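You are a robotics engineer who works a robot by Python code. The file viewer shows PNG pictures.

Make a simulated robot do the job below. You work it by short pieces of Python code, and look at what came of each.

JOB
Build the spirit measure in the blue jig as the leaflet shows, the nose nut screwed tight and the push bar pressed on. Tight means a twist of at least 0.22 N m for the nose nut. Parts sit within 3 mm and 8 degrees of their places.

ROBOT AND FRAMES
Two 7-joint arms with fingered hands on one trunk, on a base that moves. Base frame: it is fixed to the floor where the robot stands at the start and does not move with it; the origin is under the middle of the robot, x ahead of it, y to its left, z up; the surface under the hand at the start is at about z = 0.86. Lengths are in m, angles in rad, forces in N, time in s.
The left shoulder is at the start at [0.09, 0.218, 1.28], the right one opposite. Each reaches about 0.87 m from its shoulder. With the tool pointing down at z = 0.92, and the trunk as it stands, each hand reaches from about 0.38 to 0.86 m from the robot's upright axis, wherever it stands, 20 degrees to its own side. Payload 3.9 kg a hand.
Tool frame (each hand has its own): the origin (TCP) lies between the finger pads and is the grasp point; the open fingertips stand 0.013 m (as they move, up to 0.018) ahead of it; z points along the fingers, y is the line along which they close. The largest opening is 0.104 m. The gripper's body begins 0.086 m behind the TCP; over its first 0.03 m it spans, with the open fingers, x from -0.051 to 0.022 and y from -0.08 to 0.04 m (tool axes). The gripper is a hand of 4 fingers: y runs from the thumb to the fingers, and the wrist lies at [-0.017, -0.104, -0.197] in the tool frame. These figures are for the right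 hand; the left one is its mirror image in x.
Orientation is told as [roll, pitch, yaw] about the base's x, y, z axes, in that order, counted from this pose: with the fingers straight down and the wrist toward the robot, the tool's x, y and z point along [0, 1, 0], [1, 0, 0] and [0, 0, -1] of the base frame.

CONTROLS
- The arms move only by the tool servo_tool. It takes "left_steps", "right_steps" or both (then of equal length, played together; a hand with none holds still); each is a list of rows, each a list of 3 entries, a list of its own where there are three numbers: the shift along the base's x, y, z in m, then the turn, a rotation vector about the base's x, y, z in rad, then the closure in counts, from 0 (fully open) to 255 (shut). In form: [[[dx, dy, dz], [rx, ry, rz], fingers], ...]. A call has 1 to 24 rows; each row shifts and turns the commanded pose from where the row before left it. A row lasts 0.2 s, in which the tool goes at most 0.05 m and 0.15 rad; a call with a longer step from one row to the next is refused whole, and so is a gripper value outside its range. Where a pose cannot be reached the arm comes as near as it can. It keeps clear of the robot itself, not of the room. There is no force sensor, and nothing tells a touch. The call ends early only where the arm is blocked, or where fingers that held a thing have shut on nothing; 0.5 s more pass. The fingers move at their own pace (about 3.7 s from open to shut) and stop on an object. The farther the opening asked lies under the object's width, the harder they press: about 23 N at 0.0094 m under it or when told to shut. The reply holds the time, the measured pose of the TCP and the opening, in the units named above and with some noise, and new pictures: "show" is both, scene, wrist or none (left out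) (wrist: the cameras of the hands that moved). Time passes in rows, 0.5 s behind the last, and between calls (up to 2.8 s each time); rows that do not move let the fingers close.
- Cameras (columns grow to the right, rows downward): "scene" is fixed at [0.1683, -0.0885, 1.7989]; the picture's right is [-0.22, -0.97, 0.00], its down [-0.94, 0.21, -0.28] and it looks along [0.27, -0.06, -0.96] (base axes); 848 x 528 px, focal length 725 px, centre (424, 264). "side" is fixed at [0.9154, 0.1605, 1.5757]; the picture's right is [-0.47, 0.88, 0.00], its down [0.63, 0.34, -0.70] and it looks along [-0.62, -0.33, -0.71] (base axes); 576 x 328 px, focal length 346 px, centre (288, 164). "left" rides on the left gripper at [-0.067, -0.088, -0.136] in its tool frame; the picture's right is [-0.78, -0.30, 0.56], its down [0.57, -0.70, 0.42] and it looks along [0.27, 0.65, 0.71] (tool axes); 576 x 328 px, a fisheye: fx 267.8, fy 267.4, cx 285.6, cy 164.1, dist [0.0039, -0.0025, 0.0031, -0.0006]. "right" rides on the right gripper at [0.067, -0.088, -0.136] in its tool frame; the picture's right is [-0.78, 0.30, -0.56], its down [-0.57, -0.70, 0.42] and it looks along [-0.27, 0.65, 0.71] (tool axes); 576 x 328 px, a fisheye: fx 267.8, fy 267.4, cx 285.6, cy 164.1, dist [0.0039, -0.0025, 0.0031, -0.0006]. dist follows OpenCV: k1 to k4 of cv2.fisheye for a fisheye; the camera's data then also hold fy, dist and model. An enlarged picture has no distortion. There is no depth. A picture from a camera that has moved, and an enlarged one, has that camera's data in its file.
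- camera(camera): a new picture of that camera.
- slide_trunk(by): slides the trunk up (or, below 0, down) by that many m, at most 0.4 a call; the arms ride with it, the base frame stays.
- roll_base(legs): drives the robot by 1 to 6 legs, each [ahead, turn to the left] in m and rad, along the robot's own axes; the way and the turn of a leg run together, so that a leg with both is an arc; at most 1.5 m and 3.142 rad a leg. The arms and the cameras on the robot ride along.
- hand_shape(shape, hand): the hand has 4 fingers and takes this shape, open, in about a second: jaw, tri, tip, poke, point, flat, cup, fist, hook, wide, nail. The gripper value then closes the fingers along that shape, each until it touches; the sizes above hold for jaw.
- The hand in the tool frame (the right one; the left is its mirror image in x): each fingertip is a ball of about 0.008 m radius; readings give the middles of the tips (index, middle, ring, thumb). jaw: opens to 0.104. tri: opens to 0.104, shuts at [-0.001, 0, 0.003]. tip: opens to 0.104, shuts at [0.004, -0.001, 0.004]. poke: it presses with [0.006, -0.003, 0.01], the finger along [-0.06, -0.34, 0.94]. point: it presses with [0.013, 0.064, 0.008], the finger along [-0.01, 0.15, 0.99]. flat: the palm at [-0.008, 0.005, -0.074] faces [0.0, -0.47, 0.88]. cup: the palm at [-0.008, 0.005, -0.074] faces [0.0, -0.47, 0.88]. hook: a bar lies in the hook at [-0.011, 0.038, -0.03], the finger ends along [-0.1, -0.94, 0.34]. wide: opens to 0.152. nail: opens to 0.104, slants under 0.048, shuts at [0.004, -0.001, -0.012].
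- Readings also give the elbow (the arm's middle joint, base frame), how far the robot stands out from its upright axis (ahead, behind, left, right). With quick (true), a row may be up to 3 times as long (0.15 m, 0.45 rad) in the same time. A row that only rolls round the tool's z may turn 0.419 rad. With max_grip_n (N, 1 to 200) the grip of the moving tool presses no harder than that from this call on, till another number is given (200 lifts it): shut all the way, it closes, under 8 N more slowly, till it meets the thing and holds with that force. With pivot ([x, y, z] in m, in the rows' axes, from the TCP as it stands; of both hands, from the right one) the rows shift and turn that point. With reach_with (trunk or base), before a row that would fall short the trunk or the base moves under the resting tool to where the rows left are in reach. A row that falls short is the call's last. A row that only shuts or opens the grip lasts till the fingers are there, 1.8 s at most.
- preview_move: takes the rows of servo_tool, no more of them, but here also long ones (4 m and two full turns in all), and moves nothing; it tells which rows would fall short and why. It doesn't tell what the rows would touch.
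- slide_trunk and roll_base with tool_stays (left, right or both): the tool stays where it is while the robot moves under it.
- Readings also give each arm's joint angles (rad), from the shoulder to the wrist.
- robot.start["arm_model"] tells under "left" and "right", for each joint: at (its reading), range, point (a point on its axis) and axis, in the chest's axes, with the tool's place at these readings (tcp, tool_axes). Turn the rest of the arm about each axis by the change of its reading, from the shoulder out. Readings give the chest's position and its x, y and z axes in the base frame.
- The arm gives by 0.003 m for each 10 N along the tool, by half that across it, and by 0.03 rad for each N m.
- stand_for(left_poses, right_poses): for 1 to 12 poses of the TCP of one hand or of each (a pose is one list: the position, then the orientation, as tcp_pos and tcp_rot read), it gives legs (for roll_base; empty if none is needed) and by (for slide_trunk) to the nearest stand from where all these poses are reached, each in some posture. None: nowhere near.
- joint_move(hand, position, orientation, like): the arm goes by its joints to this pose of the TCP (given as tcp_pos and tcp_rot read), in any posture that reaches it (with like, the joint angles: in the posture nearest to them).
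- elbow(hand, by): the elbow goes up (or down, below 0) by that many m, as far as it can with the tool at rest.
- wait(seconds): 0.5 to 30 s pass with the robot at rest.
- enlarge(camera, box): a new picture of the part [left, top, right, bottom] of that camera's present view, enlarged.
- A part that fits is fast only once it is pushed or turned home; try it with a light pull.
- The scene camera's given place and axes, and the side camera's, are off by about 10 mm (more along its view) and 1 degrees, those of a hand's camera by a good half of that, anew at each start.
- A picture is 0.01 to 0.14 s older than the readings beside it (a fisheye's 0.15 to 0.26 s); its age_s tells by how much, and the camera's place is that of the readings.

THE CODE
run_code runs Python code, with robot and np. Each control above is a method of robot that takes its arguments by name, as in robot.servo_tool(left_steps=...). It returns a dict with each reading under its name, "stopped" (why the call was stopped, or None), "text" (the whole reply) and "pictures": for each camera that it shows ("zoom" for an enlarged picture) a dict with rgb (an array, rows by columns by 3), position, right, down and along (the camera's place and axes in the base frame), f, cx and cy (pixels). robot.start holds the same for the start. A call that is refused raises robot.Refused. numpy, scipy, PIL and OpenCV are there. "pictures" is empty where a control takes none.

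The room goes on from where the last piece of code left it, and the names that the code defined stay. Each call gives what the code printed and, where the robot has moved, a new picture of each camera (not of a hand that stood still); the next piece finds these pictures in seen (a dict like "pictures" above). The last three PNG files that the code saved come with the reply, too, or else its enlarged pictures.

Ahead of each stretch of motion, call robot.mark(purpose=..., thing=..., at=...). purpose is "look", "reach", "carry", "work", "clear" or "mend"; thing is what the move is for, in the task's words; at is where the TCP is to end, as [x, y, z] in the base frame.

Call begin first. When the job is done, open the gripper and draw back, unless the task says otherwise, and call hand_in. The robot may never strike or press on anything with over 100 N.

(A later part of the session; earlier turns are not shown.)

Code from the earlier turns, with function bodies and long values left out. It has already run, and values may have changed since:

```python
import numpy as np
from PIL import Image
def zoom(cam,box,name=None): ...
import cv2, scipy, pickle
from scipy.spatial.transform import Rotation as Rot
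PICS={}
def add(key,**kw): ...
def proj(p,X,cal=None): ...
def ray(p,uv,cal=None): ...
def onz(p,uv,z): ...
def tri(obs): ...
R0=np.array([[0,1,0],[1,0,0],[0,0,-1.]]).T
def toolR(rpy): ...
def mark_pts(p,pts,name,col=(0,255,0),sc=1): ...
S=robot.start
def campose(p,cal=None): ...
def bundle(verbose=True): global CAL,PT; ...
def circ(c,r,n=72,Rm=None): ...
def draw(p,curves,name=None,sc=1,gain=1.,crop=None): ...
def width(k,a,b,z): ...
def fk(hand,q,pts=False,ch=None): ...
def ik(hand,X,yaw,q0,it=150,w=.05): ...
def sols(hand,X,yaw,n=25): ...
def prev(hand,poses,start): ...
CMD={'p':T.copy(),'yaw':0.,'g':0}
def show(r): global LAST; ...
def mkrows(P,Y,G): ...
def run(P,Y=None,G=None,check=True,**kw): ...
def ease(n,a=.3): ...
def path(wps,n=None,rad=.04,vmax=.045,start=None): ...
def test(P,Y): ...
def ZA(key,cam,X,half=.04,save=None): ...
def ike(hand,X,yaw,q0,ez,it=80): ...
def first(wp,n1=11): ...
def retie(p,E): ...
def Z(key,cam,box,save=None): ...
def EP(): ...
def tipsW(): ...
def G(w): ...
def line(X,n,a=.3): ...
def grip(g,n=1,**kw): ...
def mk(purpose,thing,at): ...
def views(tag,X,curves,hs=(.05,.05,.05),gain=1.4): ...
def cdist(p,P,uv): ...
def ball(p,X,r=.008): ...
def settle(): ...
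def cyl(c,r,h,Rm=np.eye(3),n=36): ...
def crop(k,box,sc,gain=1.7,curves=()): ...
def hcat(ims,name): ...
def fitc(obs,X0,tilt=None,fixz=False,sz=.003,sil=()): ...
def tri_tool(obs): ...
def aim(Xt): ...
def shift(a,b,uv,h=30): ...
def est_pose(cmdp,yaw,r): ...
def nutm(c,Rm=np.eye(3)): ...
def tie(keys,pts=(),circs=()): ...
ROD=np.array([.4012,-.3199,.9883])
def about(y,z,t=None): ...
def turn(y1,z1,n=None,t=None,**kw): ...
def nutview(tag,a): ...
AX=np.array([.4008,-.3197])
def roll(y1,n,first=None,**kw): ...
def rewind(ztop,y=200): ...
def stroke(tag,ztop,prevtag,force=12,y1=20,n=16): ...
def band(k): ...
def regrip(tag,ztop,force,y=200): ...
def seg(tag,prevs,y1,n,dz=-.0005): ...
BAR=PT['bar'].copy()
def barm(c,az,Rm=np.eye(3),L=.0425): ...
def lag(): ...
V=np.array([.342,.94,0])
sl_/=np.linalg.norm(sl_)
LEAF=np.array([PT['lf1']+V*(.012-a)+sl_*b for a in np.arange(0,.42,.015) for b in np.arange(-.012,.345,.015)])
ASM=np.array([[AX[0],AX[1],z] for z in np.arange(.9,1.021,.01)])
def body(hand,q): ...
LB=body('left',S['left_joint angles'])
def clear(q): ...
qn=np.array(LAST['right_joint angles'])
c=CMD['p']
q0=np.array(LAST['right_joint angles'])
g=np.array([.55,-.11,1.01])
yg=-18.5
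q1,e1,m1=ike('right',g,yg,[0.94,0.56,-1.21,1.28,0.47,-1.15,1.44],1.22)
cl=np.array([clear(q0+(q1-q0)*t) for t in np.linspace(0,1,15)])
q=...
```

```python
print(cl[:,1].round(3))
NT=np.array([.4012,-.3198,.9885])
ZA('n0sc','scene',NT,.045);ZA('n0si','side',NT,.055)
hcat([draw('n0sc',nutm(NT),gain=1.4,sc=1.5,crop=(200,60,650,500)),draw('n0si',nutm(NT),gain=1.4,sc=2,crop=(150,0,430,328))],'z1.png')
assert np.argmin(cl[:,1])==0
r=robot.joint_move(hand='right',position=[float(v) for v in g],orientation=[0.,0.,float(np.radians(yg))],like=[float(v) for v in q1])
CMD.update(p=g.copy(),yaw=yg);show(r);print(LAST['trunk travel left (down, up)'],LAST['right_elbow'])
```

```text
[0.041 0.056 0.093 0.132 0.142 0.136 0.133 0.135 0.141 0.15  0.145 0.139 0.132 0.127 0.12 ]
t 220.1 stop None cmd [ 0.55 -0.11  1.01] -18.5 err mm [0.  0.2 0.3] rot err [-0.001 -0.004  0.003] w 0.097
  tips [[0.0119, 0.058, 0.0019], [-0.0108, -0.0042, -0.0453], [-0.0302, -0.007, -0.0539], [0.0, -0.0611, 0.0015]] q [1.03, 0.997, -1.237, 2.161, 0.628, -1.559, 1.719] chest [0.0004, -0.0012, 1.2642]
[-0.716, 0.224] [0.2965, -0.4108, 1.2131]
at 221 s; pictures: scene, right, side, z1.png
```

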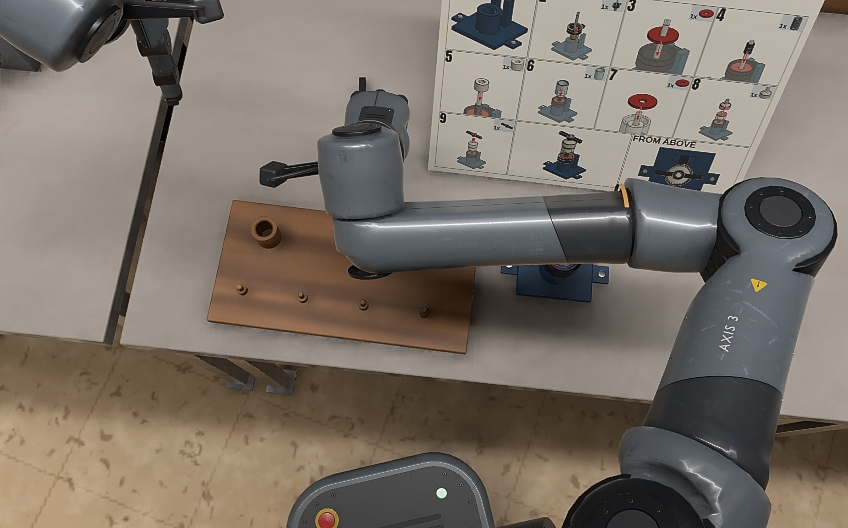

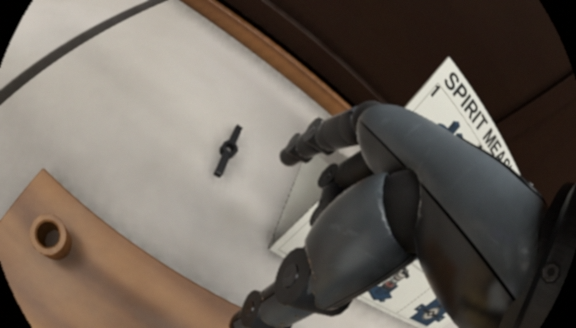

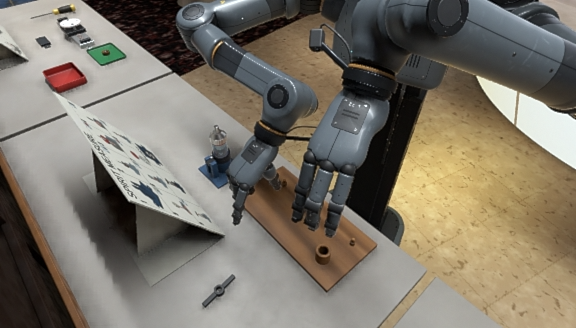

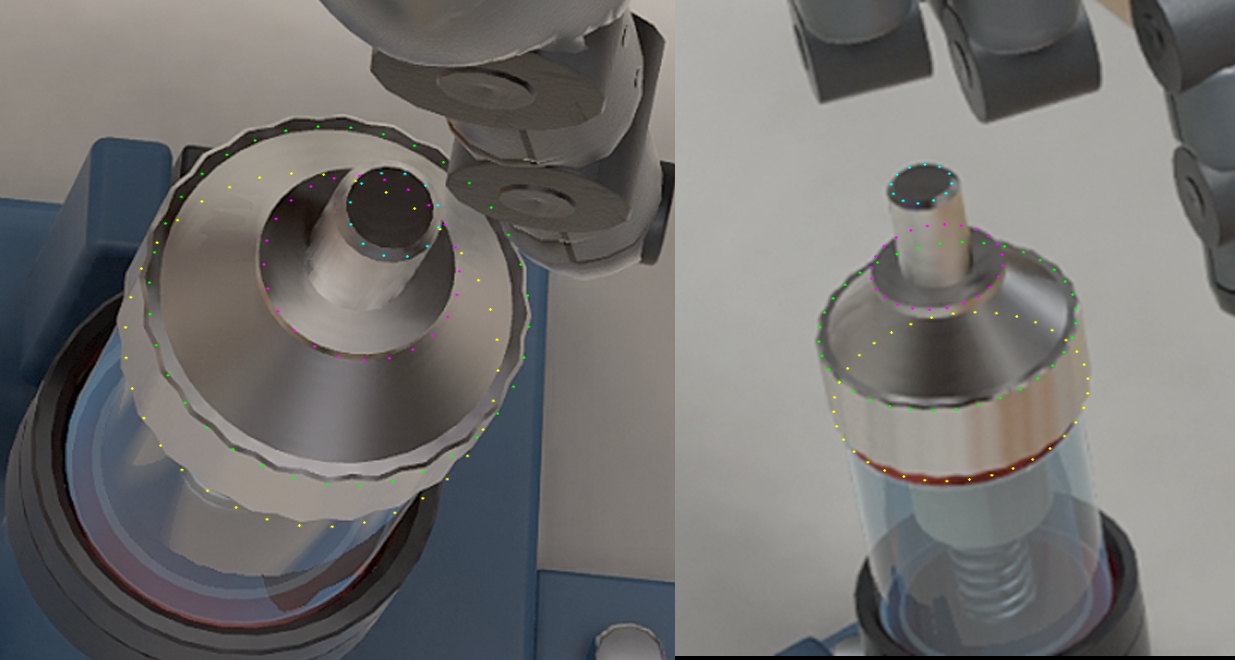

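```python
import inspect
r=robot.camera(camera='scene');Image.fromarray(r['pictures']['scene']['rgb']).save('a.png')
p1=ZA('b0sc','scene',BAR,.06);p2=ZA('b0si','side',BAR,.06)
draw(p1,barm(BAR,-12),'z2.png',gain=1.3);draw(p2,barm(BAR,-12),'z3.png',sc=2,gain=1.3)
print(p1['rgb'].shape,p2['rgb'].shape)
```

```text
(528, 848, 3) (328, 576, 3)
at 224 s; pictures: a.png, z2.png, z3.png
```

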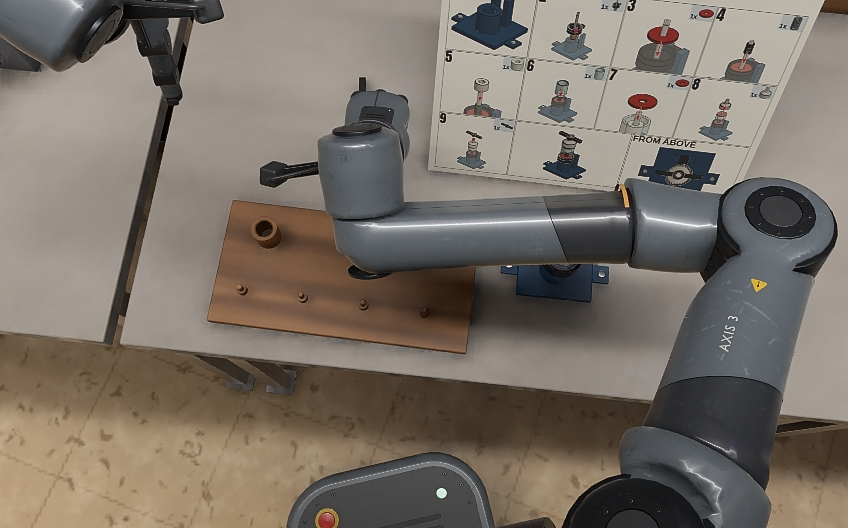

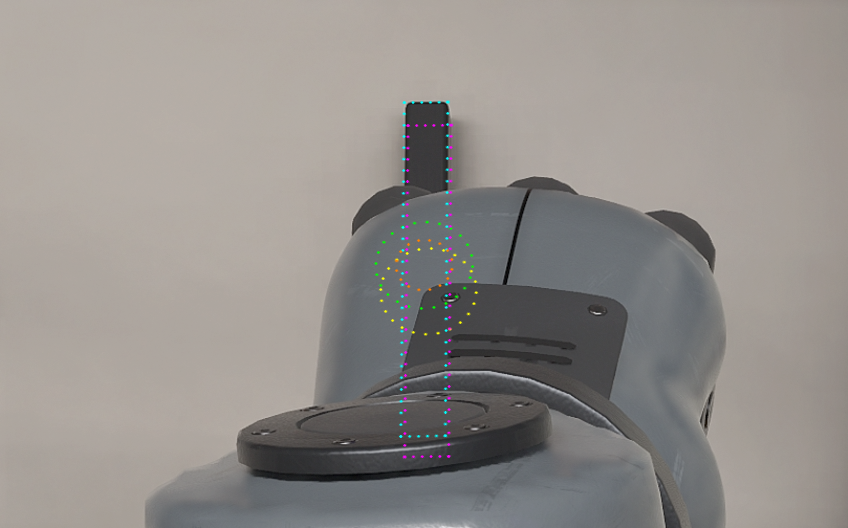

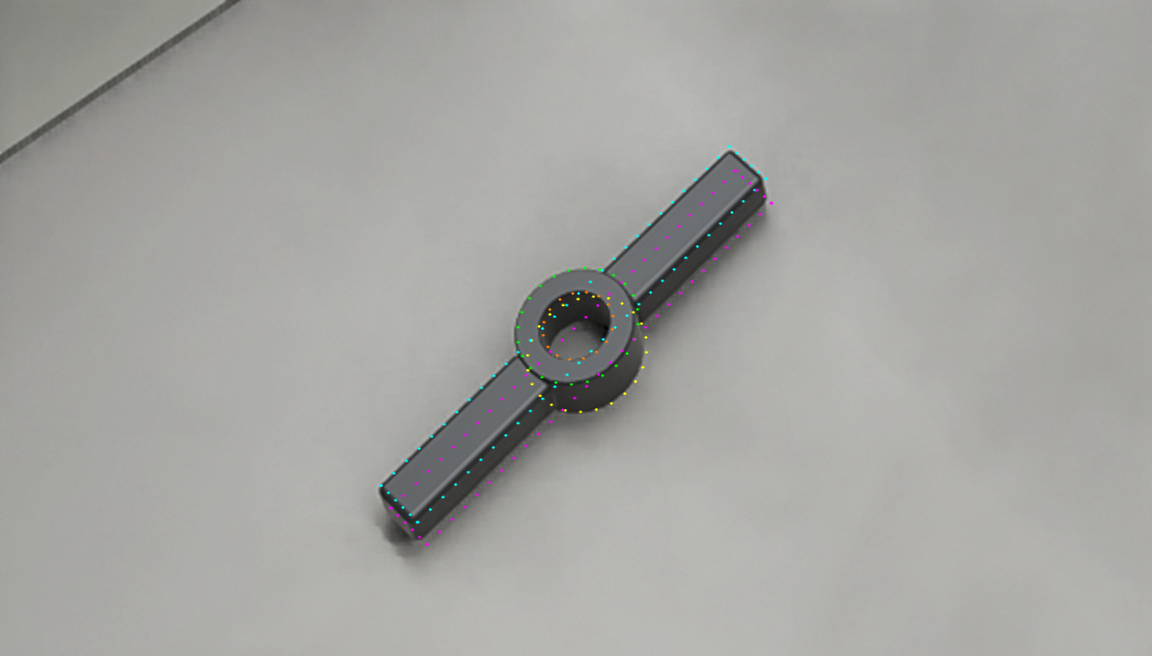

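```python
Rt=toolR([0,0,np.radians(-18.5)])
TB=BAR-Rt@np.array([.0053,-.001,0]);TB[2]=.872
print(TB)
mk('reach','push bar',TB)
P=path([[TB[0]-.01,TB[1],.96],[TB[0],TB[1],.893]],n=11,rad=.06)
print(P.round(3))
run(P,-18.5,0);settle()
X,R=EP();print(X,[t.round(4) for t in tipsW()])
```

```text
[ 0.6987 -0.122   0.872 ]
[[ 0.554 -0.11   1.009]
 [ 0.565 -0.111  1.004]
 [ 0.584 -0.113  0.998]
 [ 0.61  -0.115  0.988]
 [ 0.635 -0.117  0.979]
 [ 0.659 -0.119  0.968]
 [ 0.681 -0.121  0.953]
 [ 0.693 -0.122  0.929]
 [ 0.696 -0.122  0.909]
 [ 0.698 -0.122  0.897]
 [ 0.699 -0.122  0.893]]
t 227.4 stop None cmd [ 0.6987 -0.122   0.893 ] -18.5 err mm [ 0.6 -1.3  0.5] rot err [-0.001 -0.002  0.003] w 0.097
  tips [[0.0119, 0.058, 0.0019], [-0.0108, -0.0042, -0.0453], [-0.0302, -0.007, -0.0539], [0.0, -0.0611, 0.0015]] q [1.047, 0.656, -1.34, 1.367, 0.578, -1.134, 1.515] chest [0.0, -0.0002, 1.2647]
t 228.3 stop None cmd [ 0.6987 -0.122   0.893 ] -18.5 err mm [ 0.6 -1.1  0.9] rot err [-0.001 -0.002  0.003] w 0.097
  tips [[0.0119, 0.058, 0.0019], [-0.0108, -0.0042, -0.0453], [-0.0302, -0.007, -0.0539], [0.0, -0.0611, 0.0015]] q [1.047, 0.656, -1.339, 1.368, 0.578, -1.134, 1.517] chest [0.0, -0.0001, 1.2647]
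[ 0.6985 -0.1229  0.8935] [array([ 0.7573, -0.1298,  0.8917]), array([ 0.691 , -0.1318,  0.9388]), array([ 0.6822, -0.1493,  0.9474]), array([ 0.6405, -0.1037,  0.8919])]
at 229 s; pictures: scene, right, side
```

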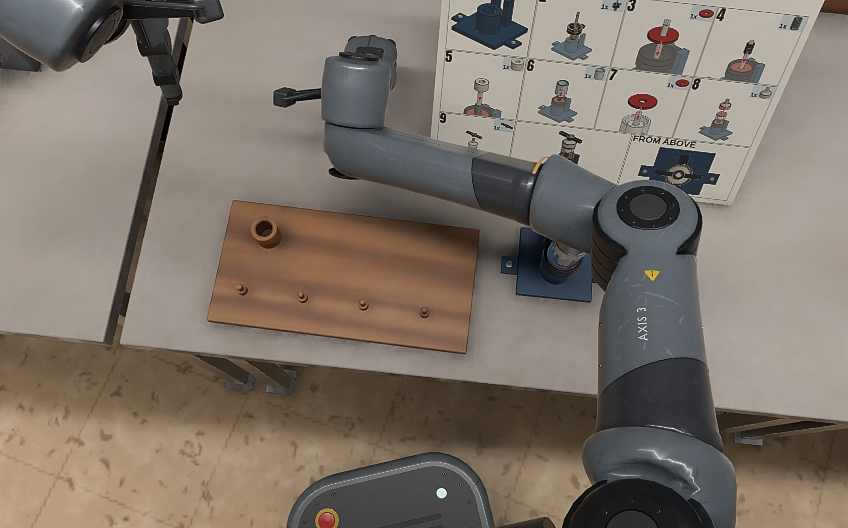

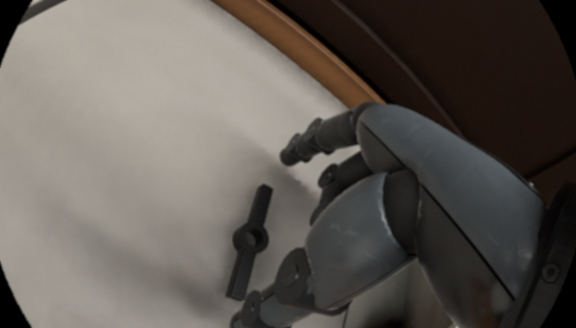

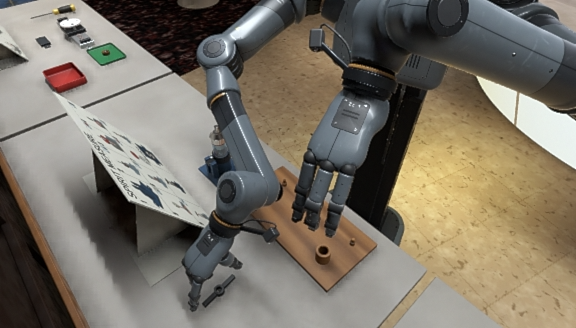

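```python
T=tipsW()
p=ZA('b1si','side',BAR+[0,0,.015],.06);draw(p,barm(BAR,-12)[2:3]+[ball('b1si',T[0]),ball('b1si',T[3])],'z1.png',sc=2,gain=1.5)
p=ZA('b1ri','right',BAR+[0,0,.01],.075);draw(p,barm(BAR,-12)[2:3]+[ball('b1ri',T[0]),ball('b1ri',T[3])],'z2.png',sc=2,gain=1.7)
u=np.array([np.cos(np.radians(-12)),np.sin(np.radians(-12)),0]);v=np.array([-u[1],u[0],0])
for t in (T[0],T[3]):print(((t-BAR)@u).round(4),((t-BAR)@v).round(4),t[2].round(4))
```

```text
0.0594 -0.0009 0.8917
-0.0603 0.0004 0.8919
at 232 s; pictures: z1.png, z2.png
```

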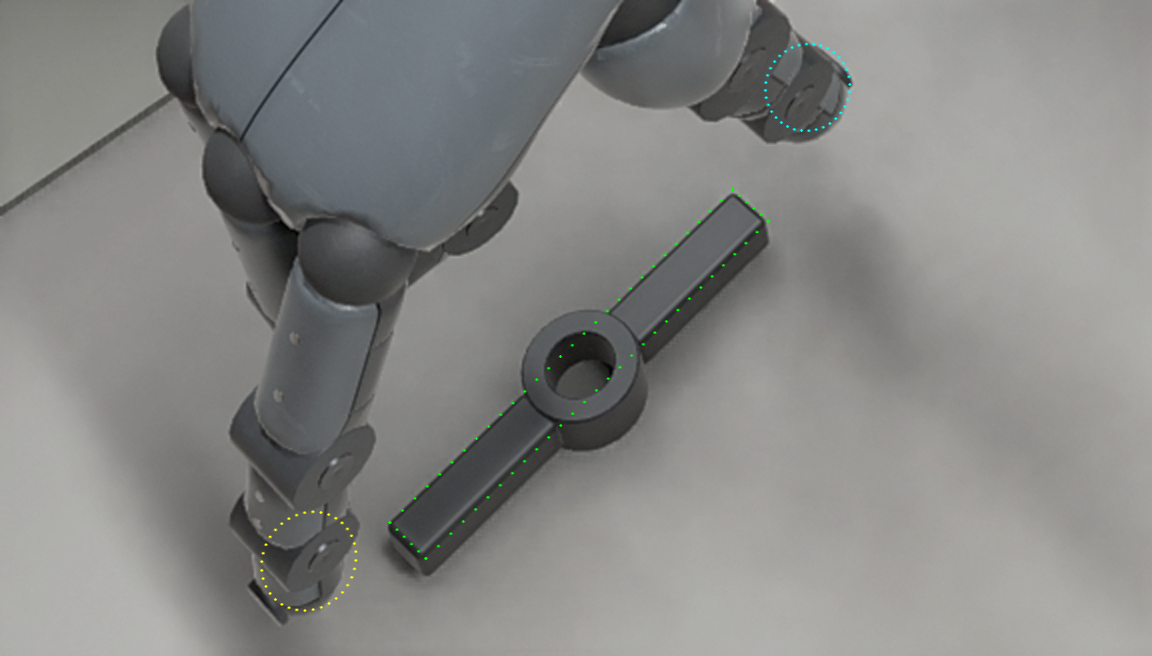

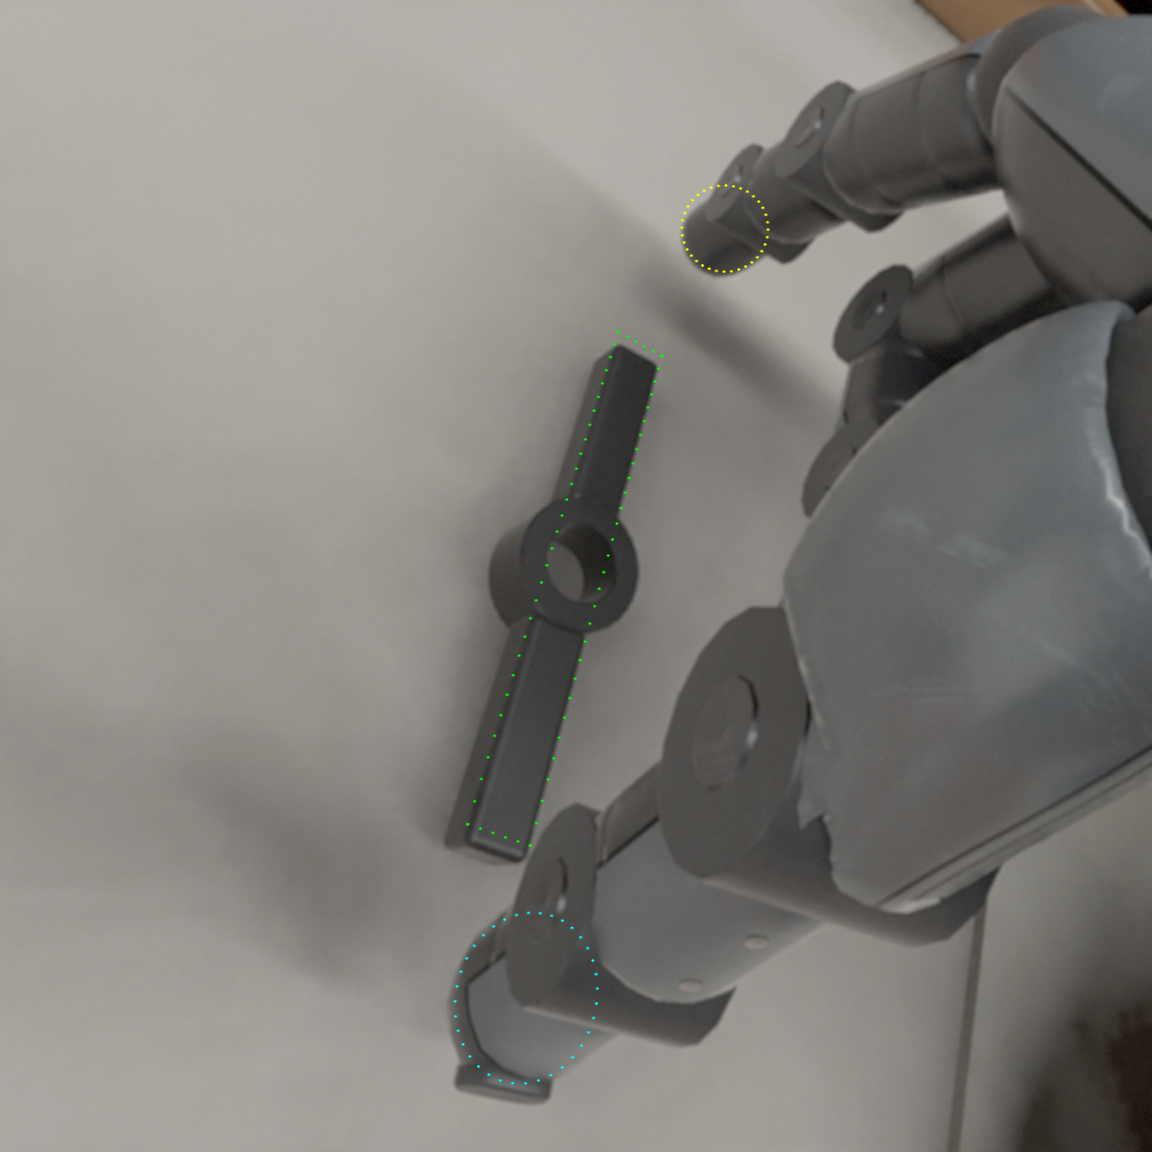

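```python
Xg=CMD['p']-.0013*u+.0002*v;Xg[2]=.8727
run(line(Xg,4),np.linspace(-18.5,-18.0,5)[1:],0)
grip(G(.070),max_grip_n=15);settle()
T=tipsW();print(EP()[0])
for t in (T[0],T[3]):print(((t-BAR)@u).round(4),((t-BAR)@v).round(4),t[2].round(4))
p=ZA('b2si','side',BAR+[0,0,.005],.06);draw(p,barm(BAR,-12)[0:1]+[ball('b2si',T[0]),ball('b2si',T[3])],'z1.png',sc=2,gain=1.5)
p=ZA('b2ri','right',BAR+[0,0,.0],.075);draw(p,barm(BAR,-12)[0:1]+[ball('b2ri',T[0]),ball('b2ri',T[3])],'z2.png',sc=2,gain=1.7)
```

```text
t 236.0 stop None cmd [ 0.6974 -0.1215  0.8727] -18.0 err mm [ 0.9 -0.3 -0.4] rot err [0.    0.001 0.002] w 0.097
  tips [[0.0119, 0.058, 0.0019], [-0.0108, -0.0042, -0.0453], [-0.0302, -0.007, -0.0539], [0.0, -0.0611, 0.0015]] q [1.025, 0.623, -1.353, 1.316, 0.552, -1.096, 1.52] chest [-0.0001, -0.0001, 1.2647]
t 237.8 stop None cmd [ 0.6974 -0.1215  0.8727] -18.0 err mm [ 1.  -0.4 -0.5] rot err [ 0.    -0.001  0.002] w 0.0854
  tips [[0.0104, 0.046, 0.0052], [-0.0109, -0.0034, -0.0503], [-0.0303, -0.0071, -0.0597], [-0.0014, -0.0516, 0.0028]] q [1.025, 0.623, -1.353, 1.316, 0.552, -1.096, 1.52] chest [0.0, -0.0002, 1.2647]
t 238.3 stop None cmd [ 0.6974 -0.1215  0.8727] -18.0 err mm [ 0.9 -0.4 -0.4] rot err [ 0.    -0.001  0.002] w 0.0854
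  tips [[0.0104, 0.046, 0.0052], [-0.0114, -0.0023, -0.0548], [-0.0308, -0.0064, -0.0623], [-0.0004, -0.0509, 0.0024]] q [1.025, 0.623, -1.353, 1.316, 0.552, -1.096, 1.52] chest [0.0, -0.0002, 1.2647]
[ 0.698  -0.1216  0.8723]
0.0465 0.0005 0.8672
-0.051 -0.0003 0.8699
at 238 s; pictures: scene, right, side, z1.png, z2.png
```

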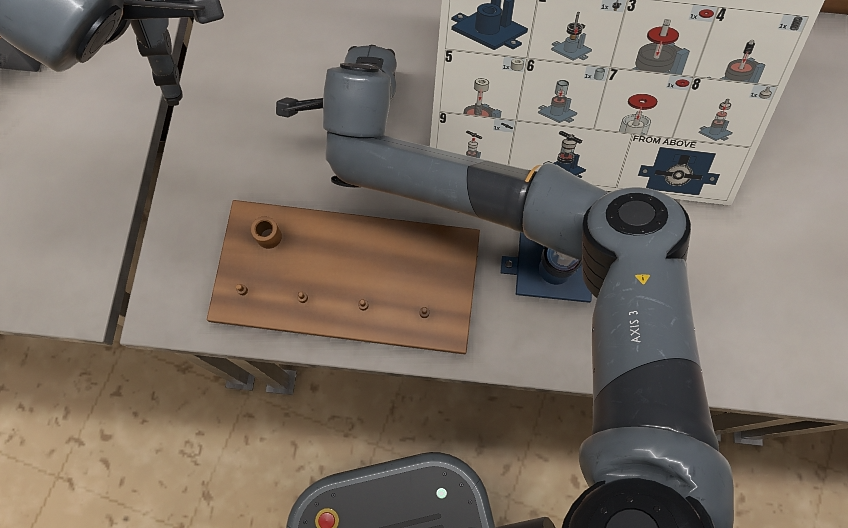

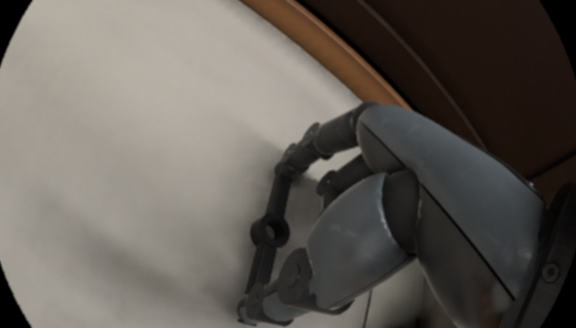

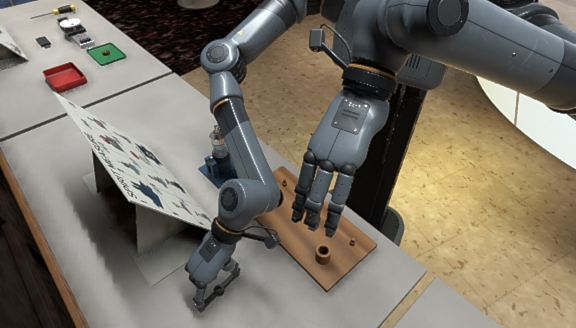

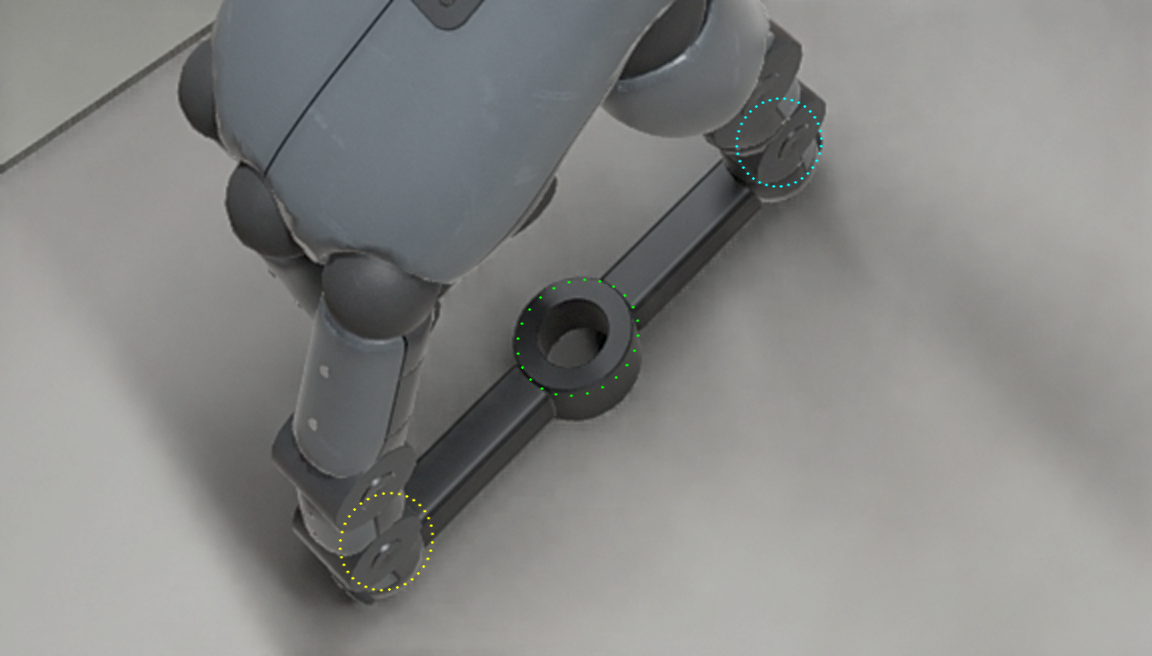

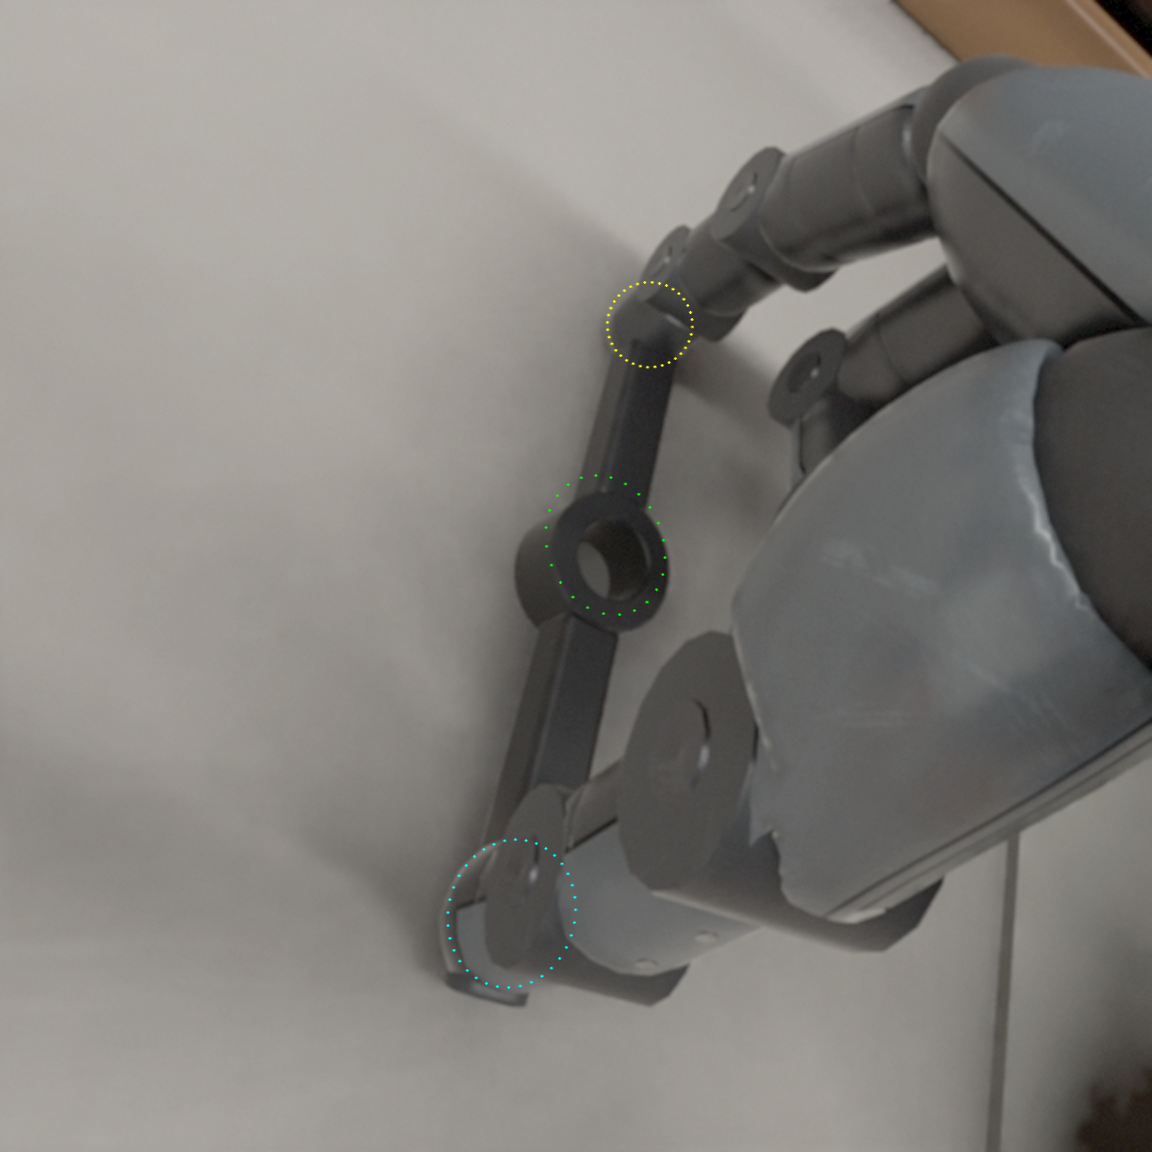

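```python
def cr(k,b,sc,gain=2.):
    im=PICS[k]['rgb'][b[1]:b[3],b[0]:b[2]];im=(255*(im/255.)**(1/gain)).astype(np.uint8);return cv2.resize(im,None,fx=sc,fy=sc,interpolation=cv2.INTER_CUBIC)
Image.fromarray(np.hstack([cr('b1ri',(235,235,335,335),7),cr('b2ri',(245,230,345,330),7)])).save('z1.png')
Image.fromarray(np.hstack([cr('b1si',(245,140,345,240),7),cr('b2si',(240,125,340,225),7)])).save('z2.png')
```

```text
at 238 s; pictures: z1.png, z2.png
```

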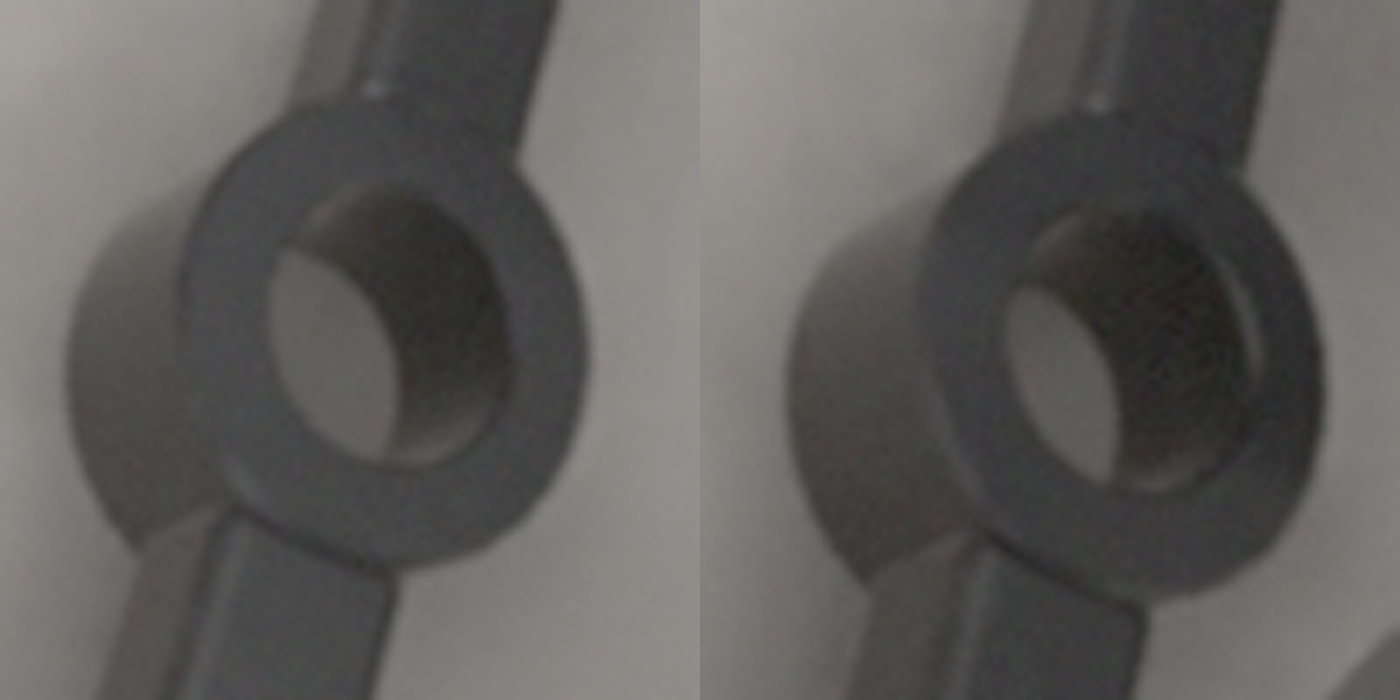

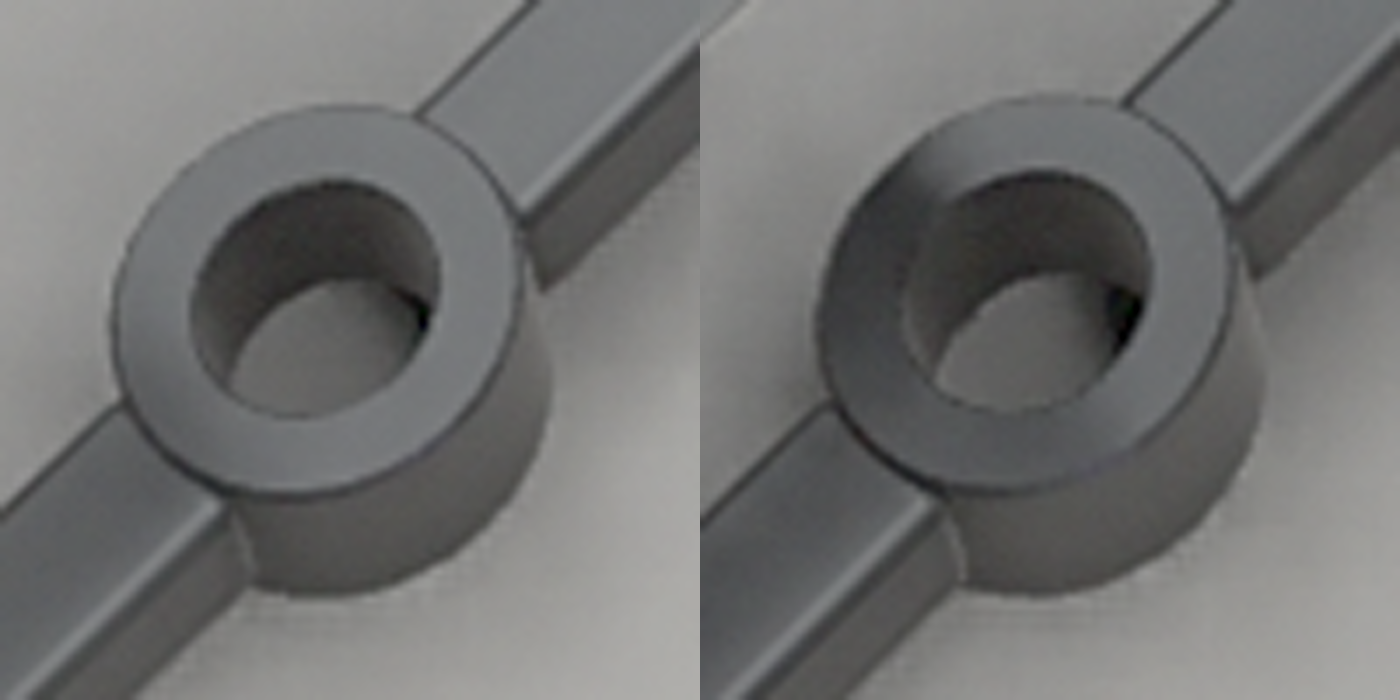

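```python
HT=np.array([.005,-.003,.0005])
Rp=toolR([0,0,np.radians(65)])
TP=np.array([NT[0],NT[1],1.043])-Rp@HT
p0=CMD['p']
P=path([p0+[-.004,0,.05],[.565,-.13,1.01],[.48,-.22,1.062],[TP[0]+.006,TP[1]+.008,1.064],TP],n=22,rad=.06)
s=np.r_[0,np.cumsum(np.linalg.norm(np.diff(np.vstack([p0,P]),axis=0),axis=1))][1:]
Y=np.interp(s,[0,.06,.2,.33,s[-1]-.025,s[-1]],[-18,-18,-1,33,64,65])
print(np.c_[P,Y,s].round(3),np.abs(np.diff(Y)).max())
print(robot.preview_move(right_steps=mkrows(P,Y,[CMD['g']]*len(P)))['text'][:600])
```

```text
[[  0.697  -0.122   0.875 -18.      0.002]
 [  0.697  -0.122   0.882 -18.      0.009]
 [  0.696  -0.122   0.893 -18.      0.02 ]
 [  0.693  -0.122   0.909 -18.      0.036]
 [  0.682  -0.122   0.925 -18.      0.056]
 [  0.663  -0.124   0.942 -15.402   0.081]
 [  0.639  -0.125   0.959 -11.825   0.111]
 [  0.615  -0.127   0.976  -8.191   0.141]
 [  0.59   -0.131   0.993  -4.561   0.171]
 [  0.566  -0.14    1.008  -0.857   0.201]
 [  0.544  -0.154   1.022   6.956   0.23 ]
 [  0.524  -0.173   1.035  14.773   0.26 ]
 [  0.505  -0.193   1.046  22.598   0.29 ]
 [  0.487  -0.215   1.055  30.421   0.32 ]
 [  0.468  -0.237   1.06   38.885   0.35 ]
 [  0.45   -0.261   1.063  47.532   0.379]
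 [  0.435  -0.281   1.063  54.853   0.404]
 [  0.423  -0.297   1.062  60.84    0.425]
 [  0.414  -0.31    1.059  64.203   0.441]
 [  0.409  -0.316   1.052  64.637   0.452]
 [  0.408  -0.318   1.046  64.909   0.458]
 [  0.407  -0.319   1.043  65.      0.461]] 8.646510273799976
every row is in reach
right fingertips at the last pose, as now bent (base frame): [[0.417, -0.273, 1.038], [0.416, -0.326, 1.098], [0.432, -0.337, 1.106], [0.386, -0.365, 1.04]]
at 238 s; pictures: scene, side
```

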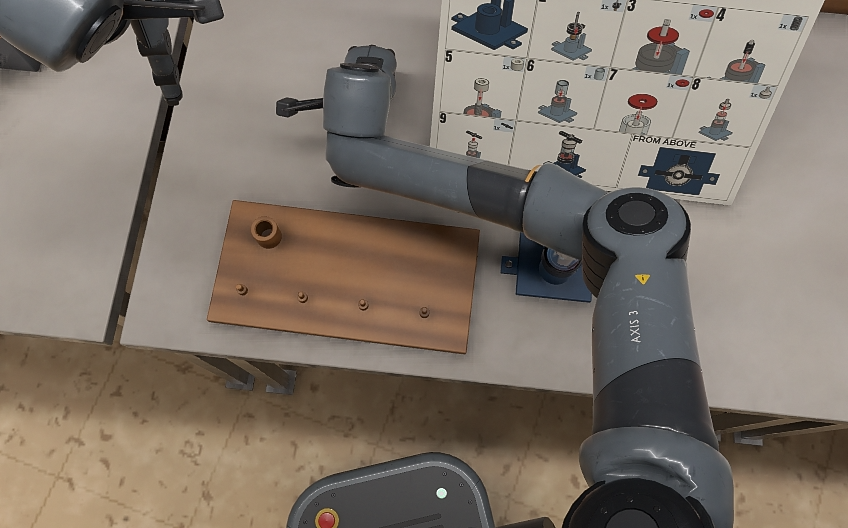

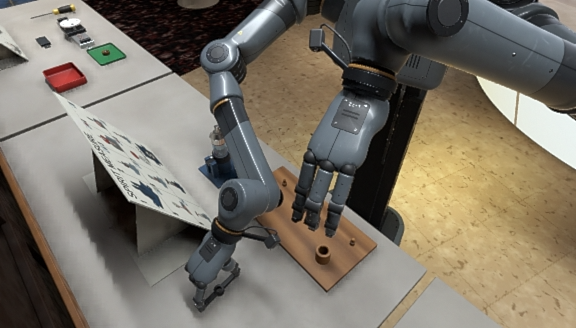

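```python
P=path([p0+[-.004,0,.05],[.565,-.13,1.01],[.48,-.22,1.062],[TP[0]+.006,TP[1]+.008,1.064],TP],n=23,rad=.06)
s=np.r_[0,np.cumsum(np.linalg.norm(np.diff(np.vstack([p0,P]),axis=0),axis=1))][1:]
Y=np.interp(s,[0,.05,.12,.2,.33,s[-1]-.02,s[-1]],[-18,-18,-12,2,34,64,65]);print(np.abs(np.diff(Y)).max())
mk('carry','push bar',[TP[0],TP[1],1.015])
run(P,Y);settle()
X,R=EP();print(X,X+R@HT)
Hc=X+R@HT
views('b3',np.array([NT[0],NT[1],1.025]),[circ(Hc,.011,24),circ([NT[0],NT[1],1.020],.0049,16)],hs=(.05,.06,.06),gain=1.6)
```

```text
7.762213373950679
t 243.4 stop None cmd [ 0.407  -0.3192  1.0435] 65.0 err mm [ 1.3 -0.3  0.9] rot err [-0.002 -0.001  0.001] w 0.0854
  tips [[0.0115, 0.0453, 0.0051], [-0.0112, -0.0014, -0.057], [-0.0301, -0.0055, -0.0639], [0.001, -0.0513, 0.0032]] q [1.025, 2.08, -1.213, 2.297, 2.372, -0.77, -0.993] chest [-0.0002, -0.0003, 1.2644]
t 243.9 stop None cmd [ 0.407  -0.3192  1.0435] 65.0 err mm [ 1.7 -0.4  0.8] rot err [-0.002 -0.001  0.001] w 0.0854
  tips [[0.0115, 0.0453, 0.0051], [-0.0112, -0.0014, -0.057], [-0.0301, -0.0055, -0.0639], [0.001, -0.0513, 0.0032]] q [1.025, 2.08, -1.213, 2.297, 2.37, -0.77, -0.991] chest [-0.0001, -0.0003, 1.2644]
[ 0.4086 -0.3194  1.0443] [ 0.4028 -0.3201  1.0438]
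at 244 s; pictures: scene, right, side, z1.png, z2.png, z3.png
```

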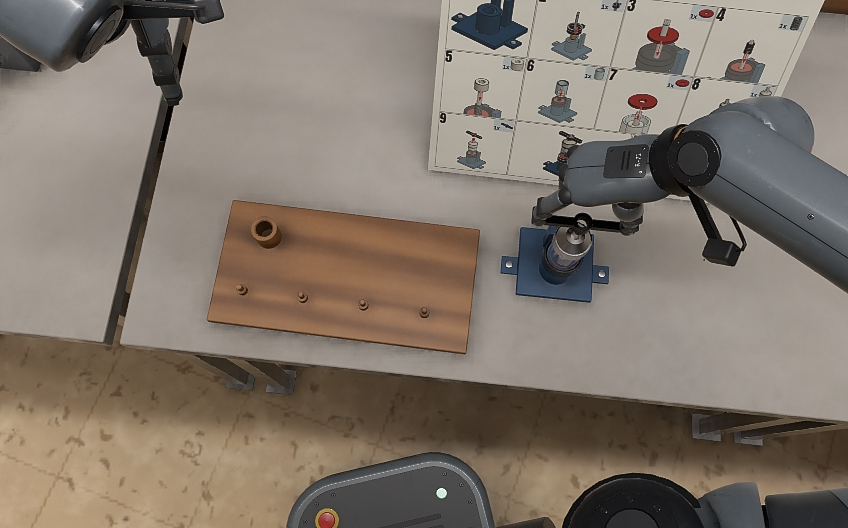

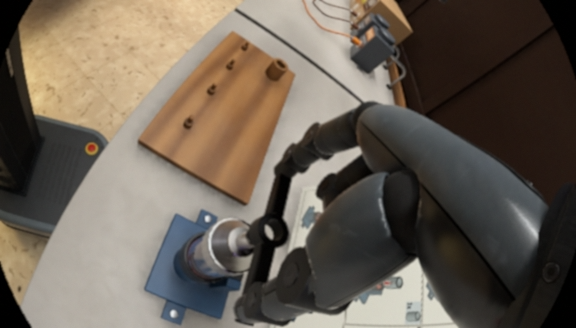

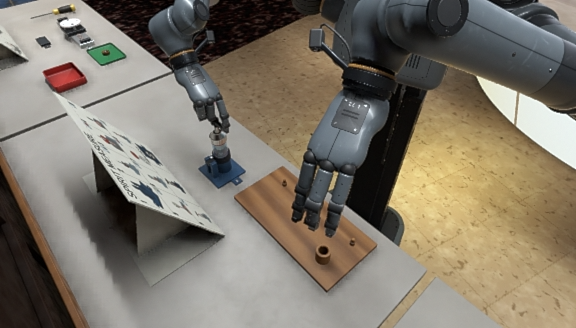

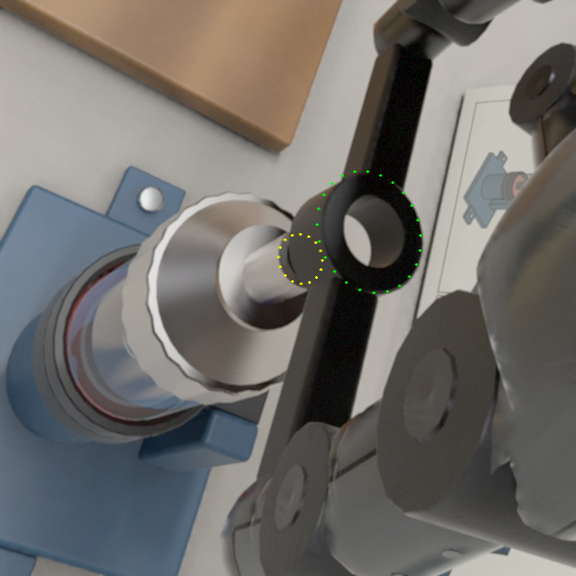

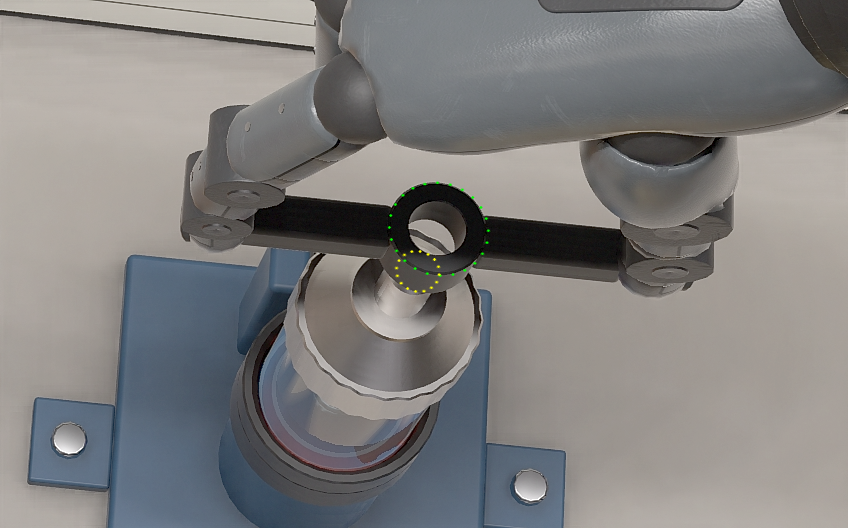

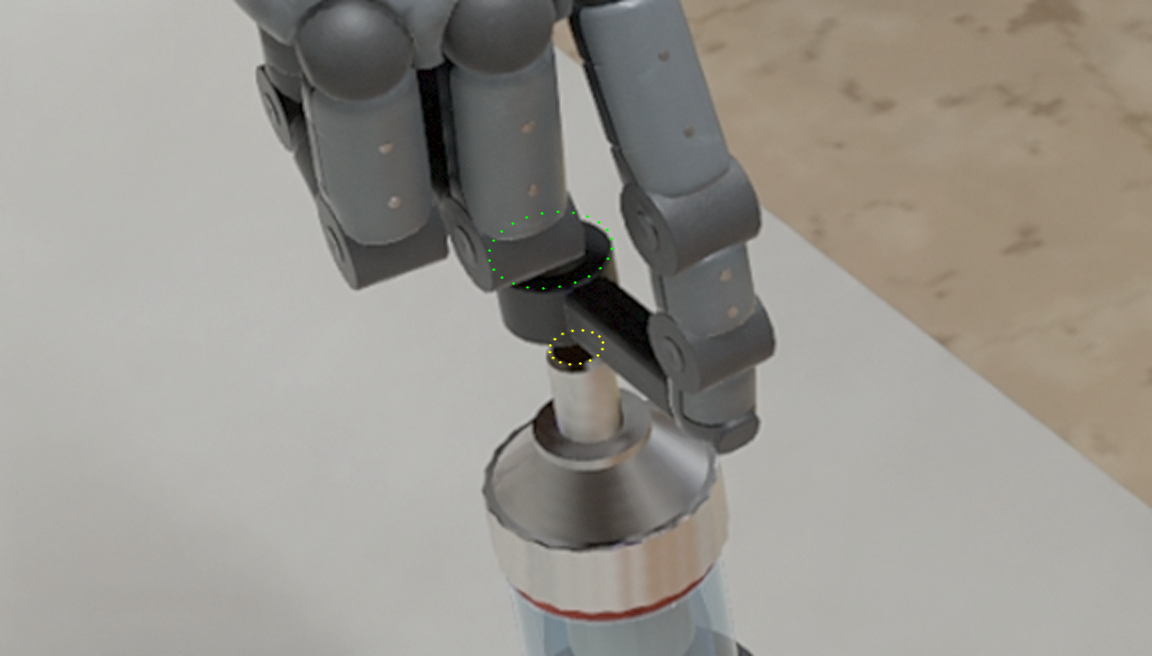

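```python
print(tri([('n0sc',(460,198)),('n0si',(273.5,92.5))]))
Xc=np.array([NT[0],NT[1],1.02])
for c,h in (('right',.032),('scene',.035),('side',.045)):
    ZA('b4'+c[:2],c,Xc,h);print(PICS['b4'+c[:2]]['rgb'].shape)
Image.fromarray(crop('b4ri',(120,120,520,440),3,gain=1.7)).save('z1.png')
Image.fromarray(crop('b4sc',(280,90,580,400),3,gain=1.7)).save('z2.png')
Image.fromarray(crop('b4si',(190,60,390,260),5,gain=1.7)).save('z3.png')
```

```text
(array([ 0.4019, -0.3192,  1.0201]), [np.float64(0.16), np.float64(0.16)])
(576, 576, 3)
(528, 848, 3)
(328, 576, 3)
at 244 s; pictures: z1.png, z2.png, z3.png
```

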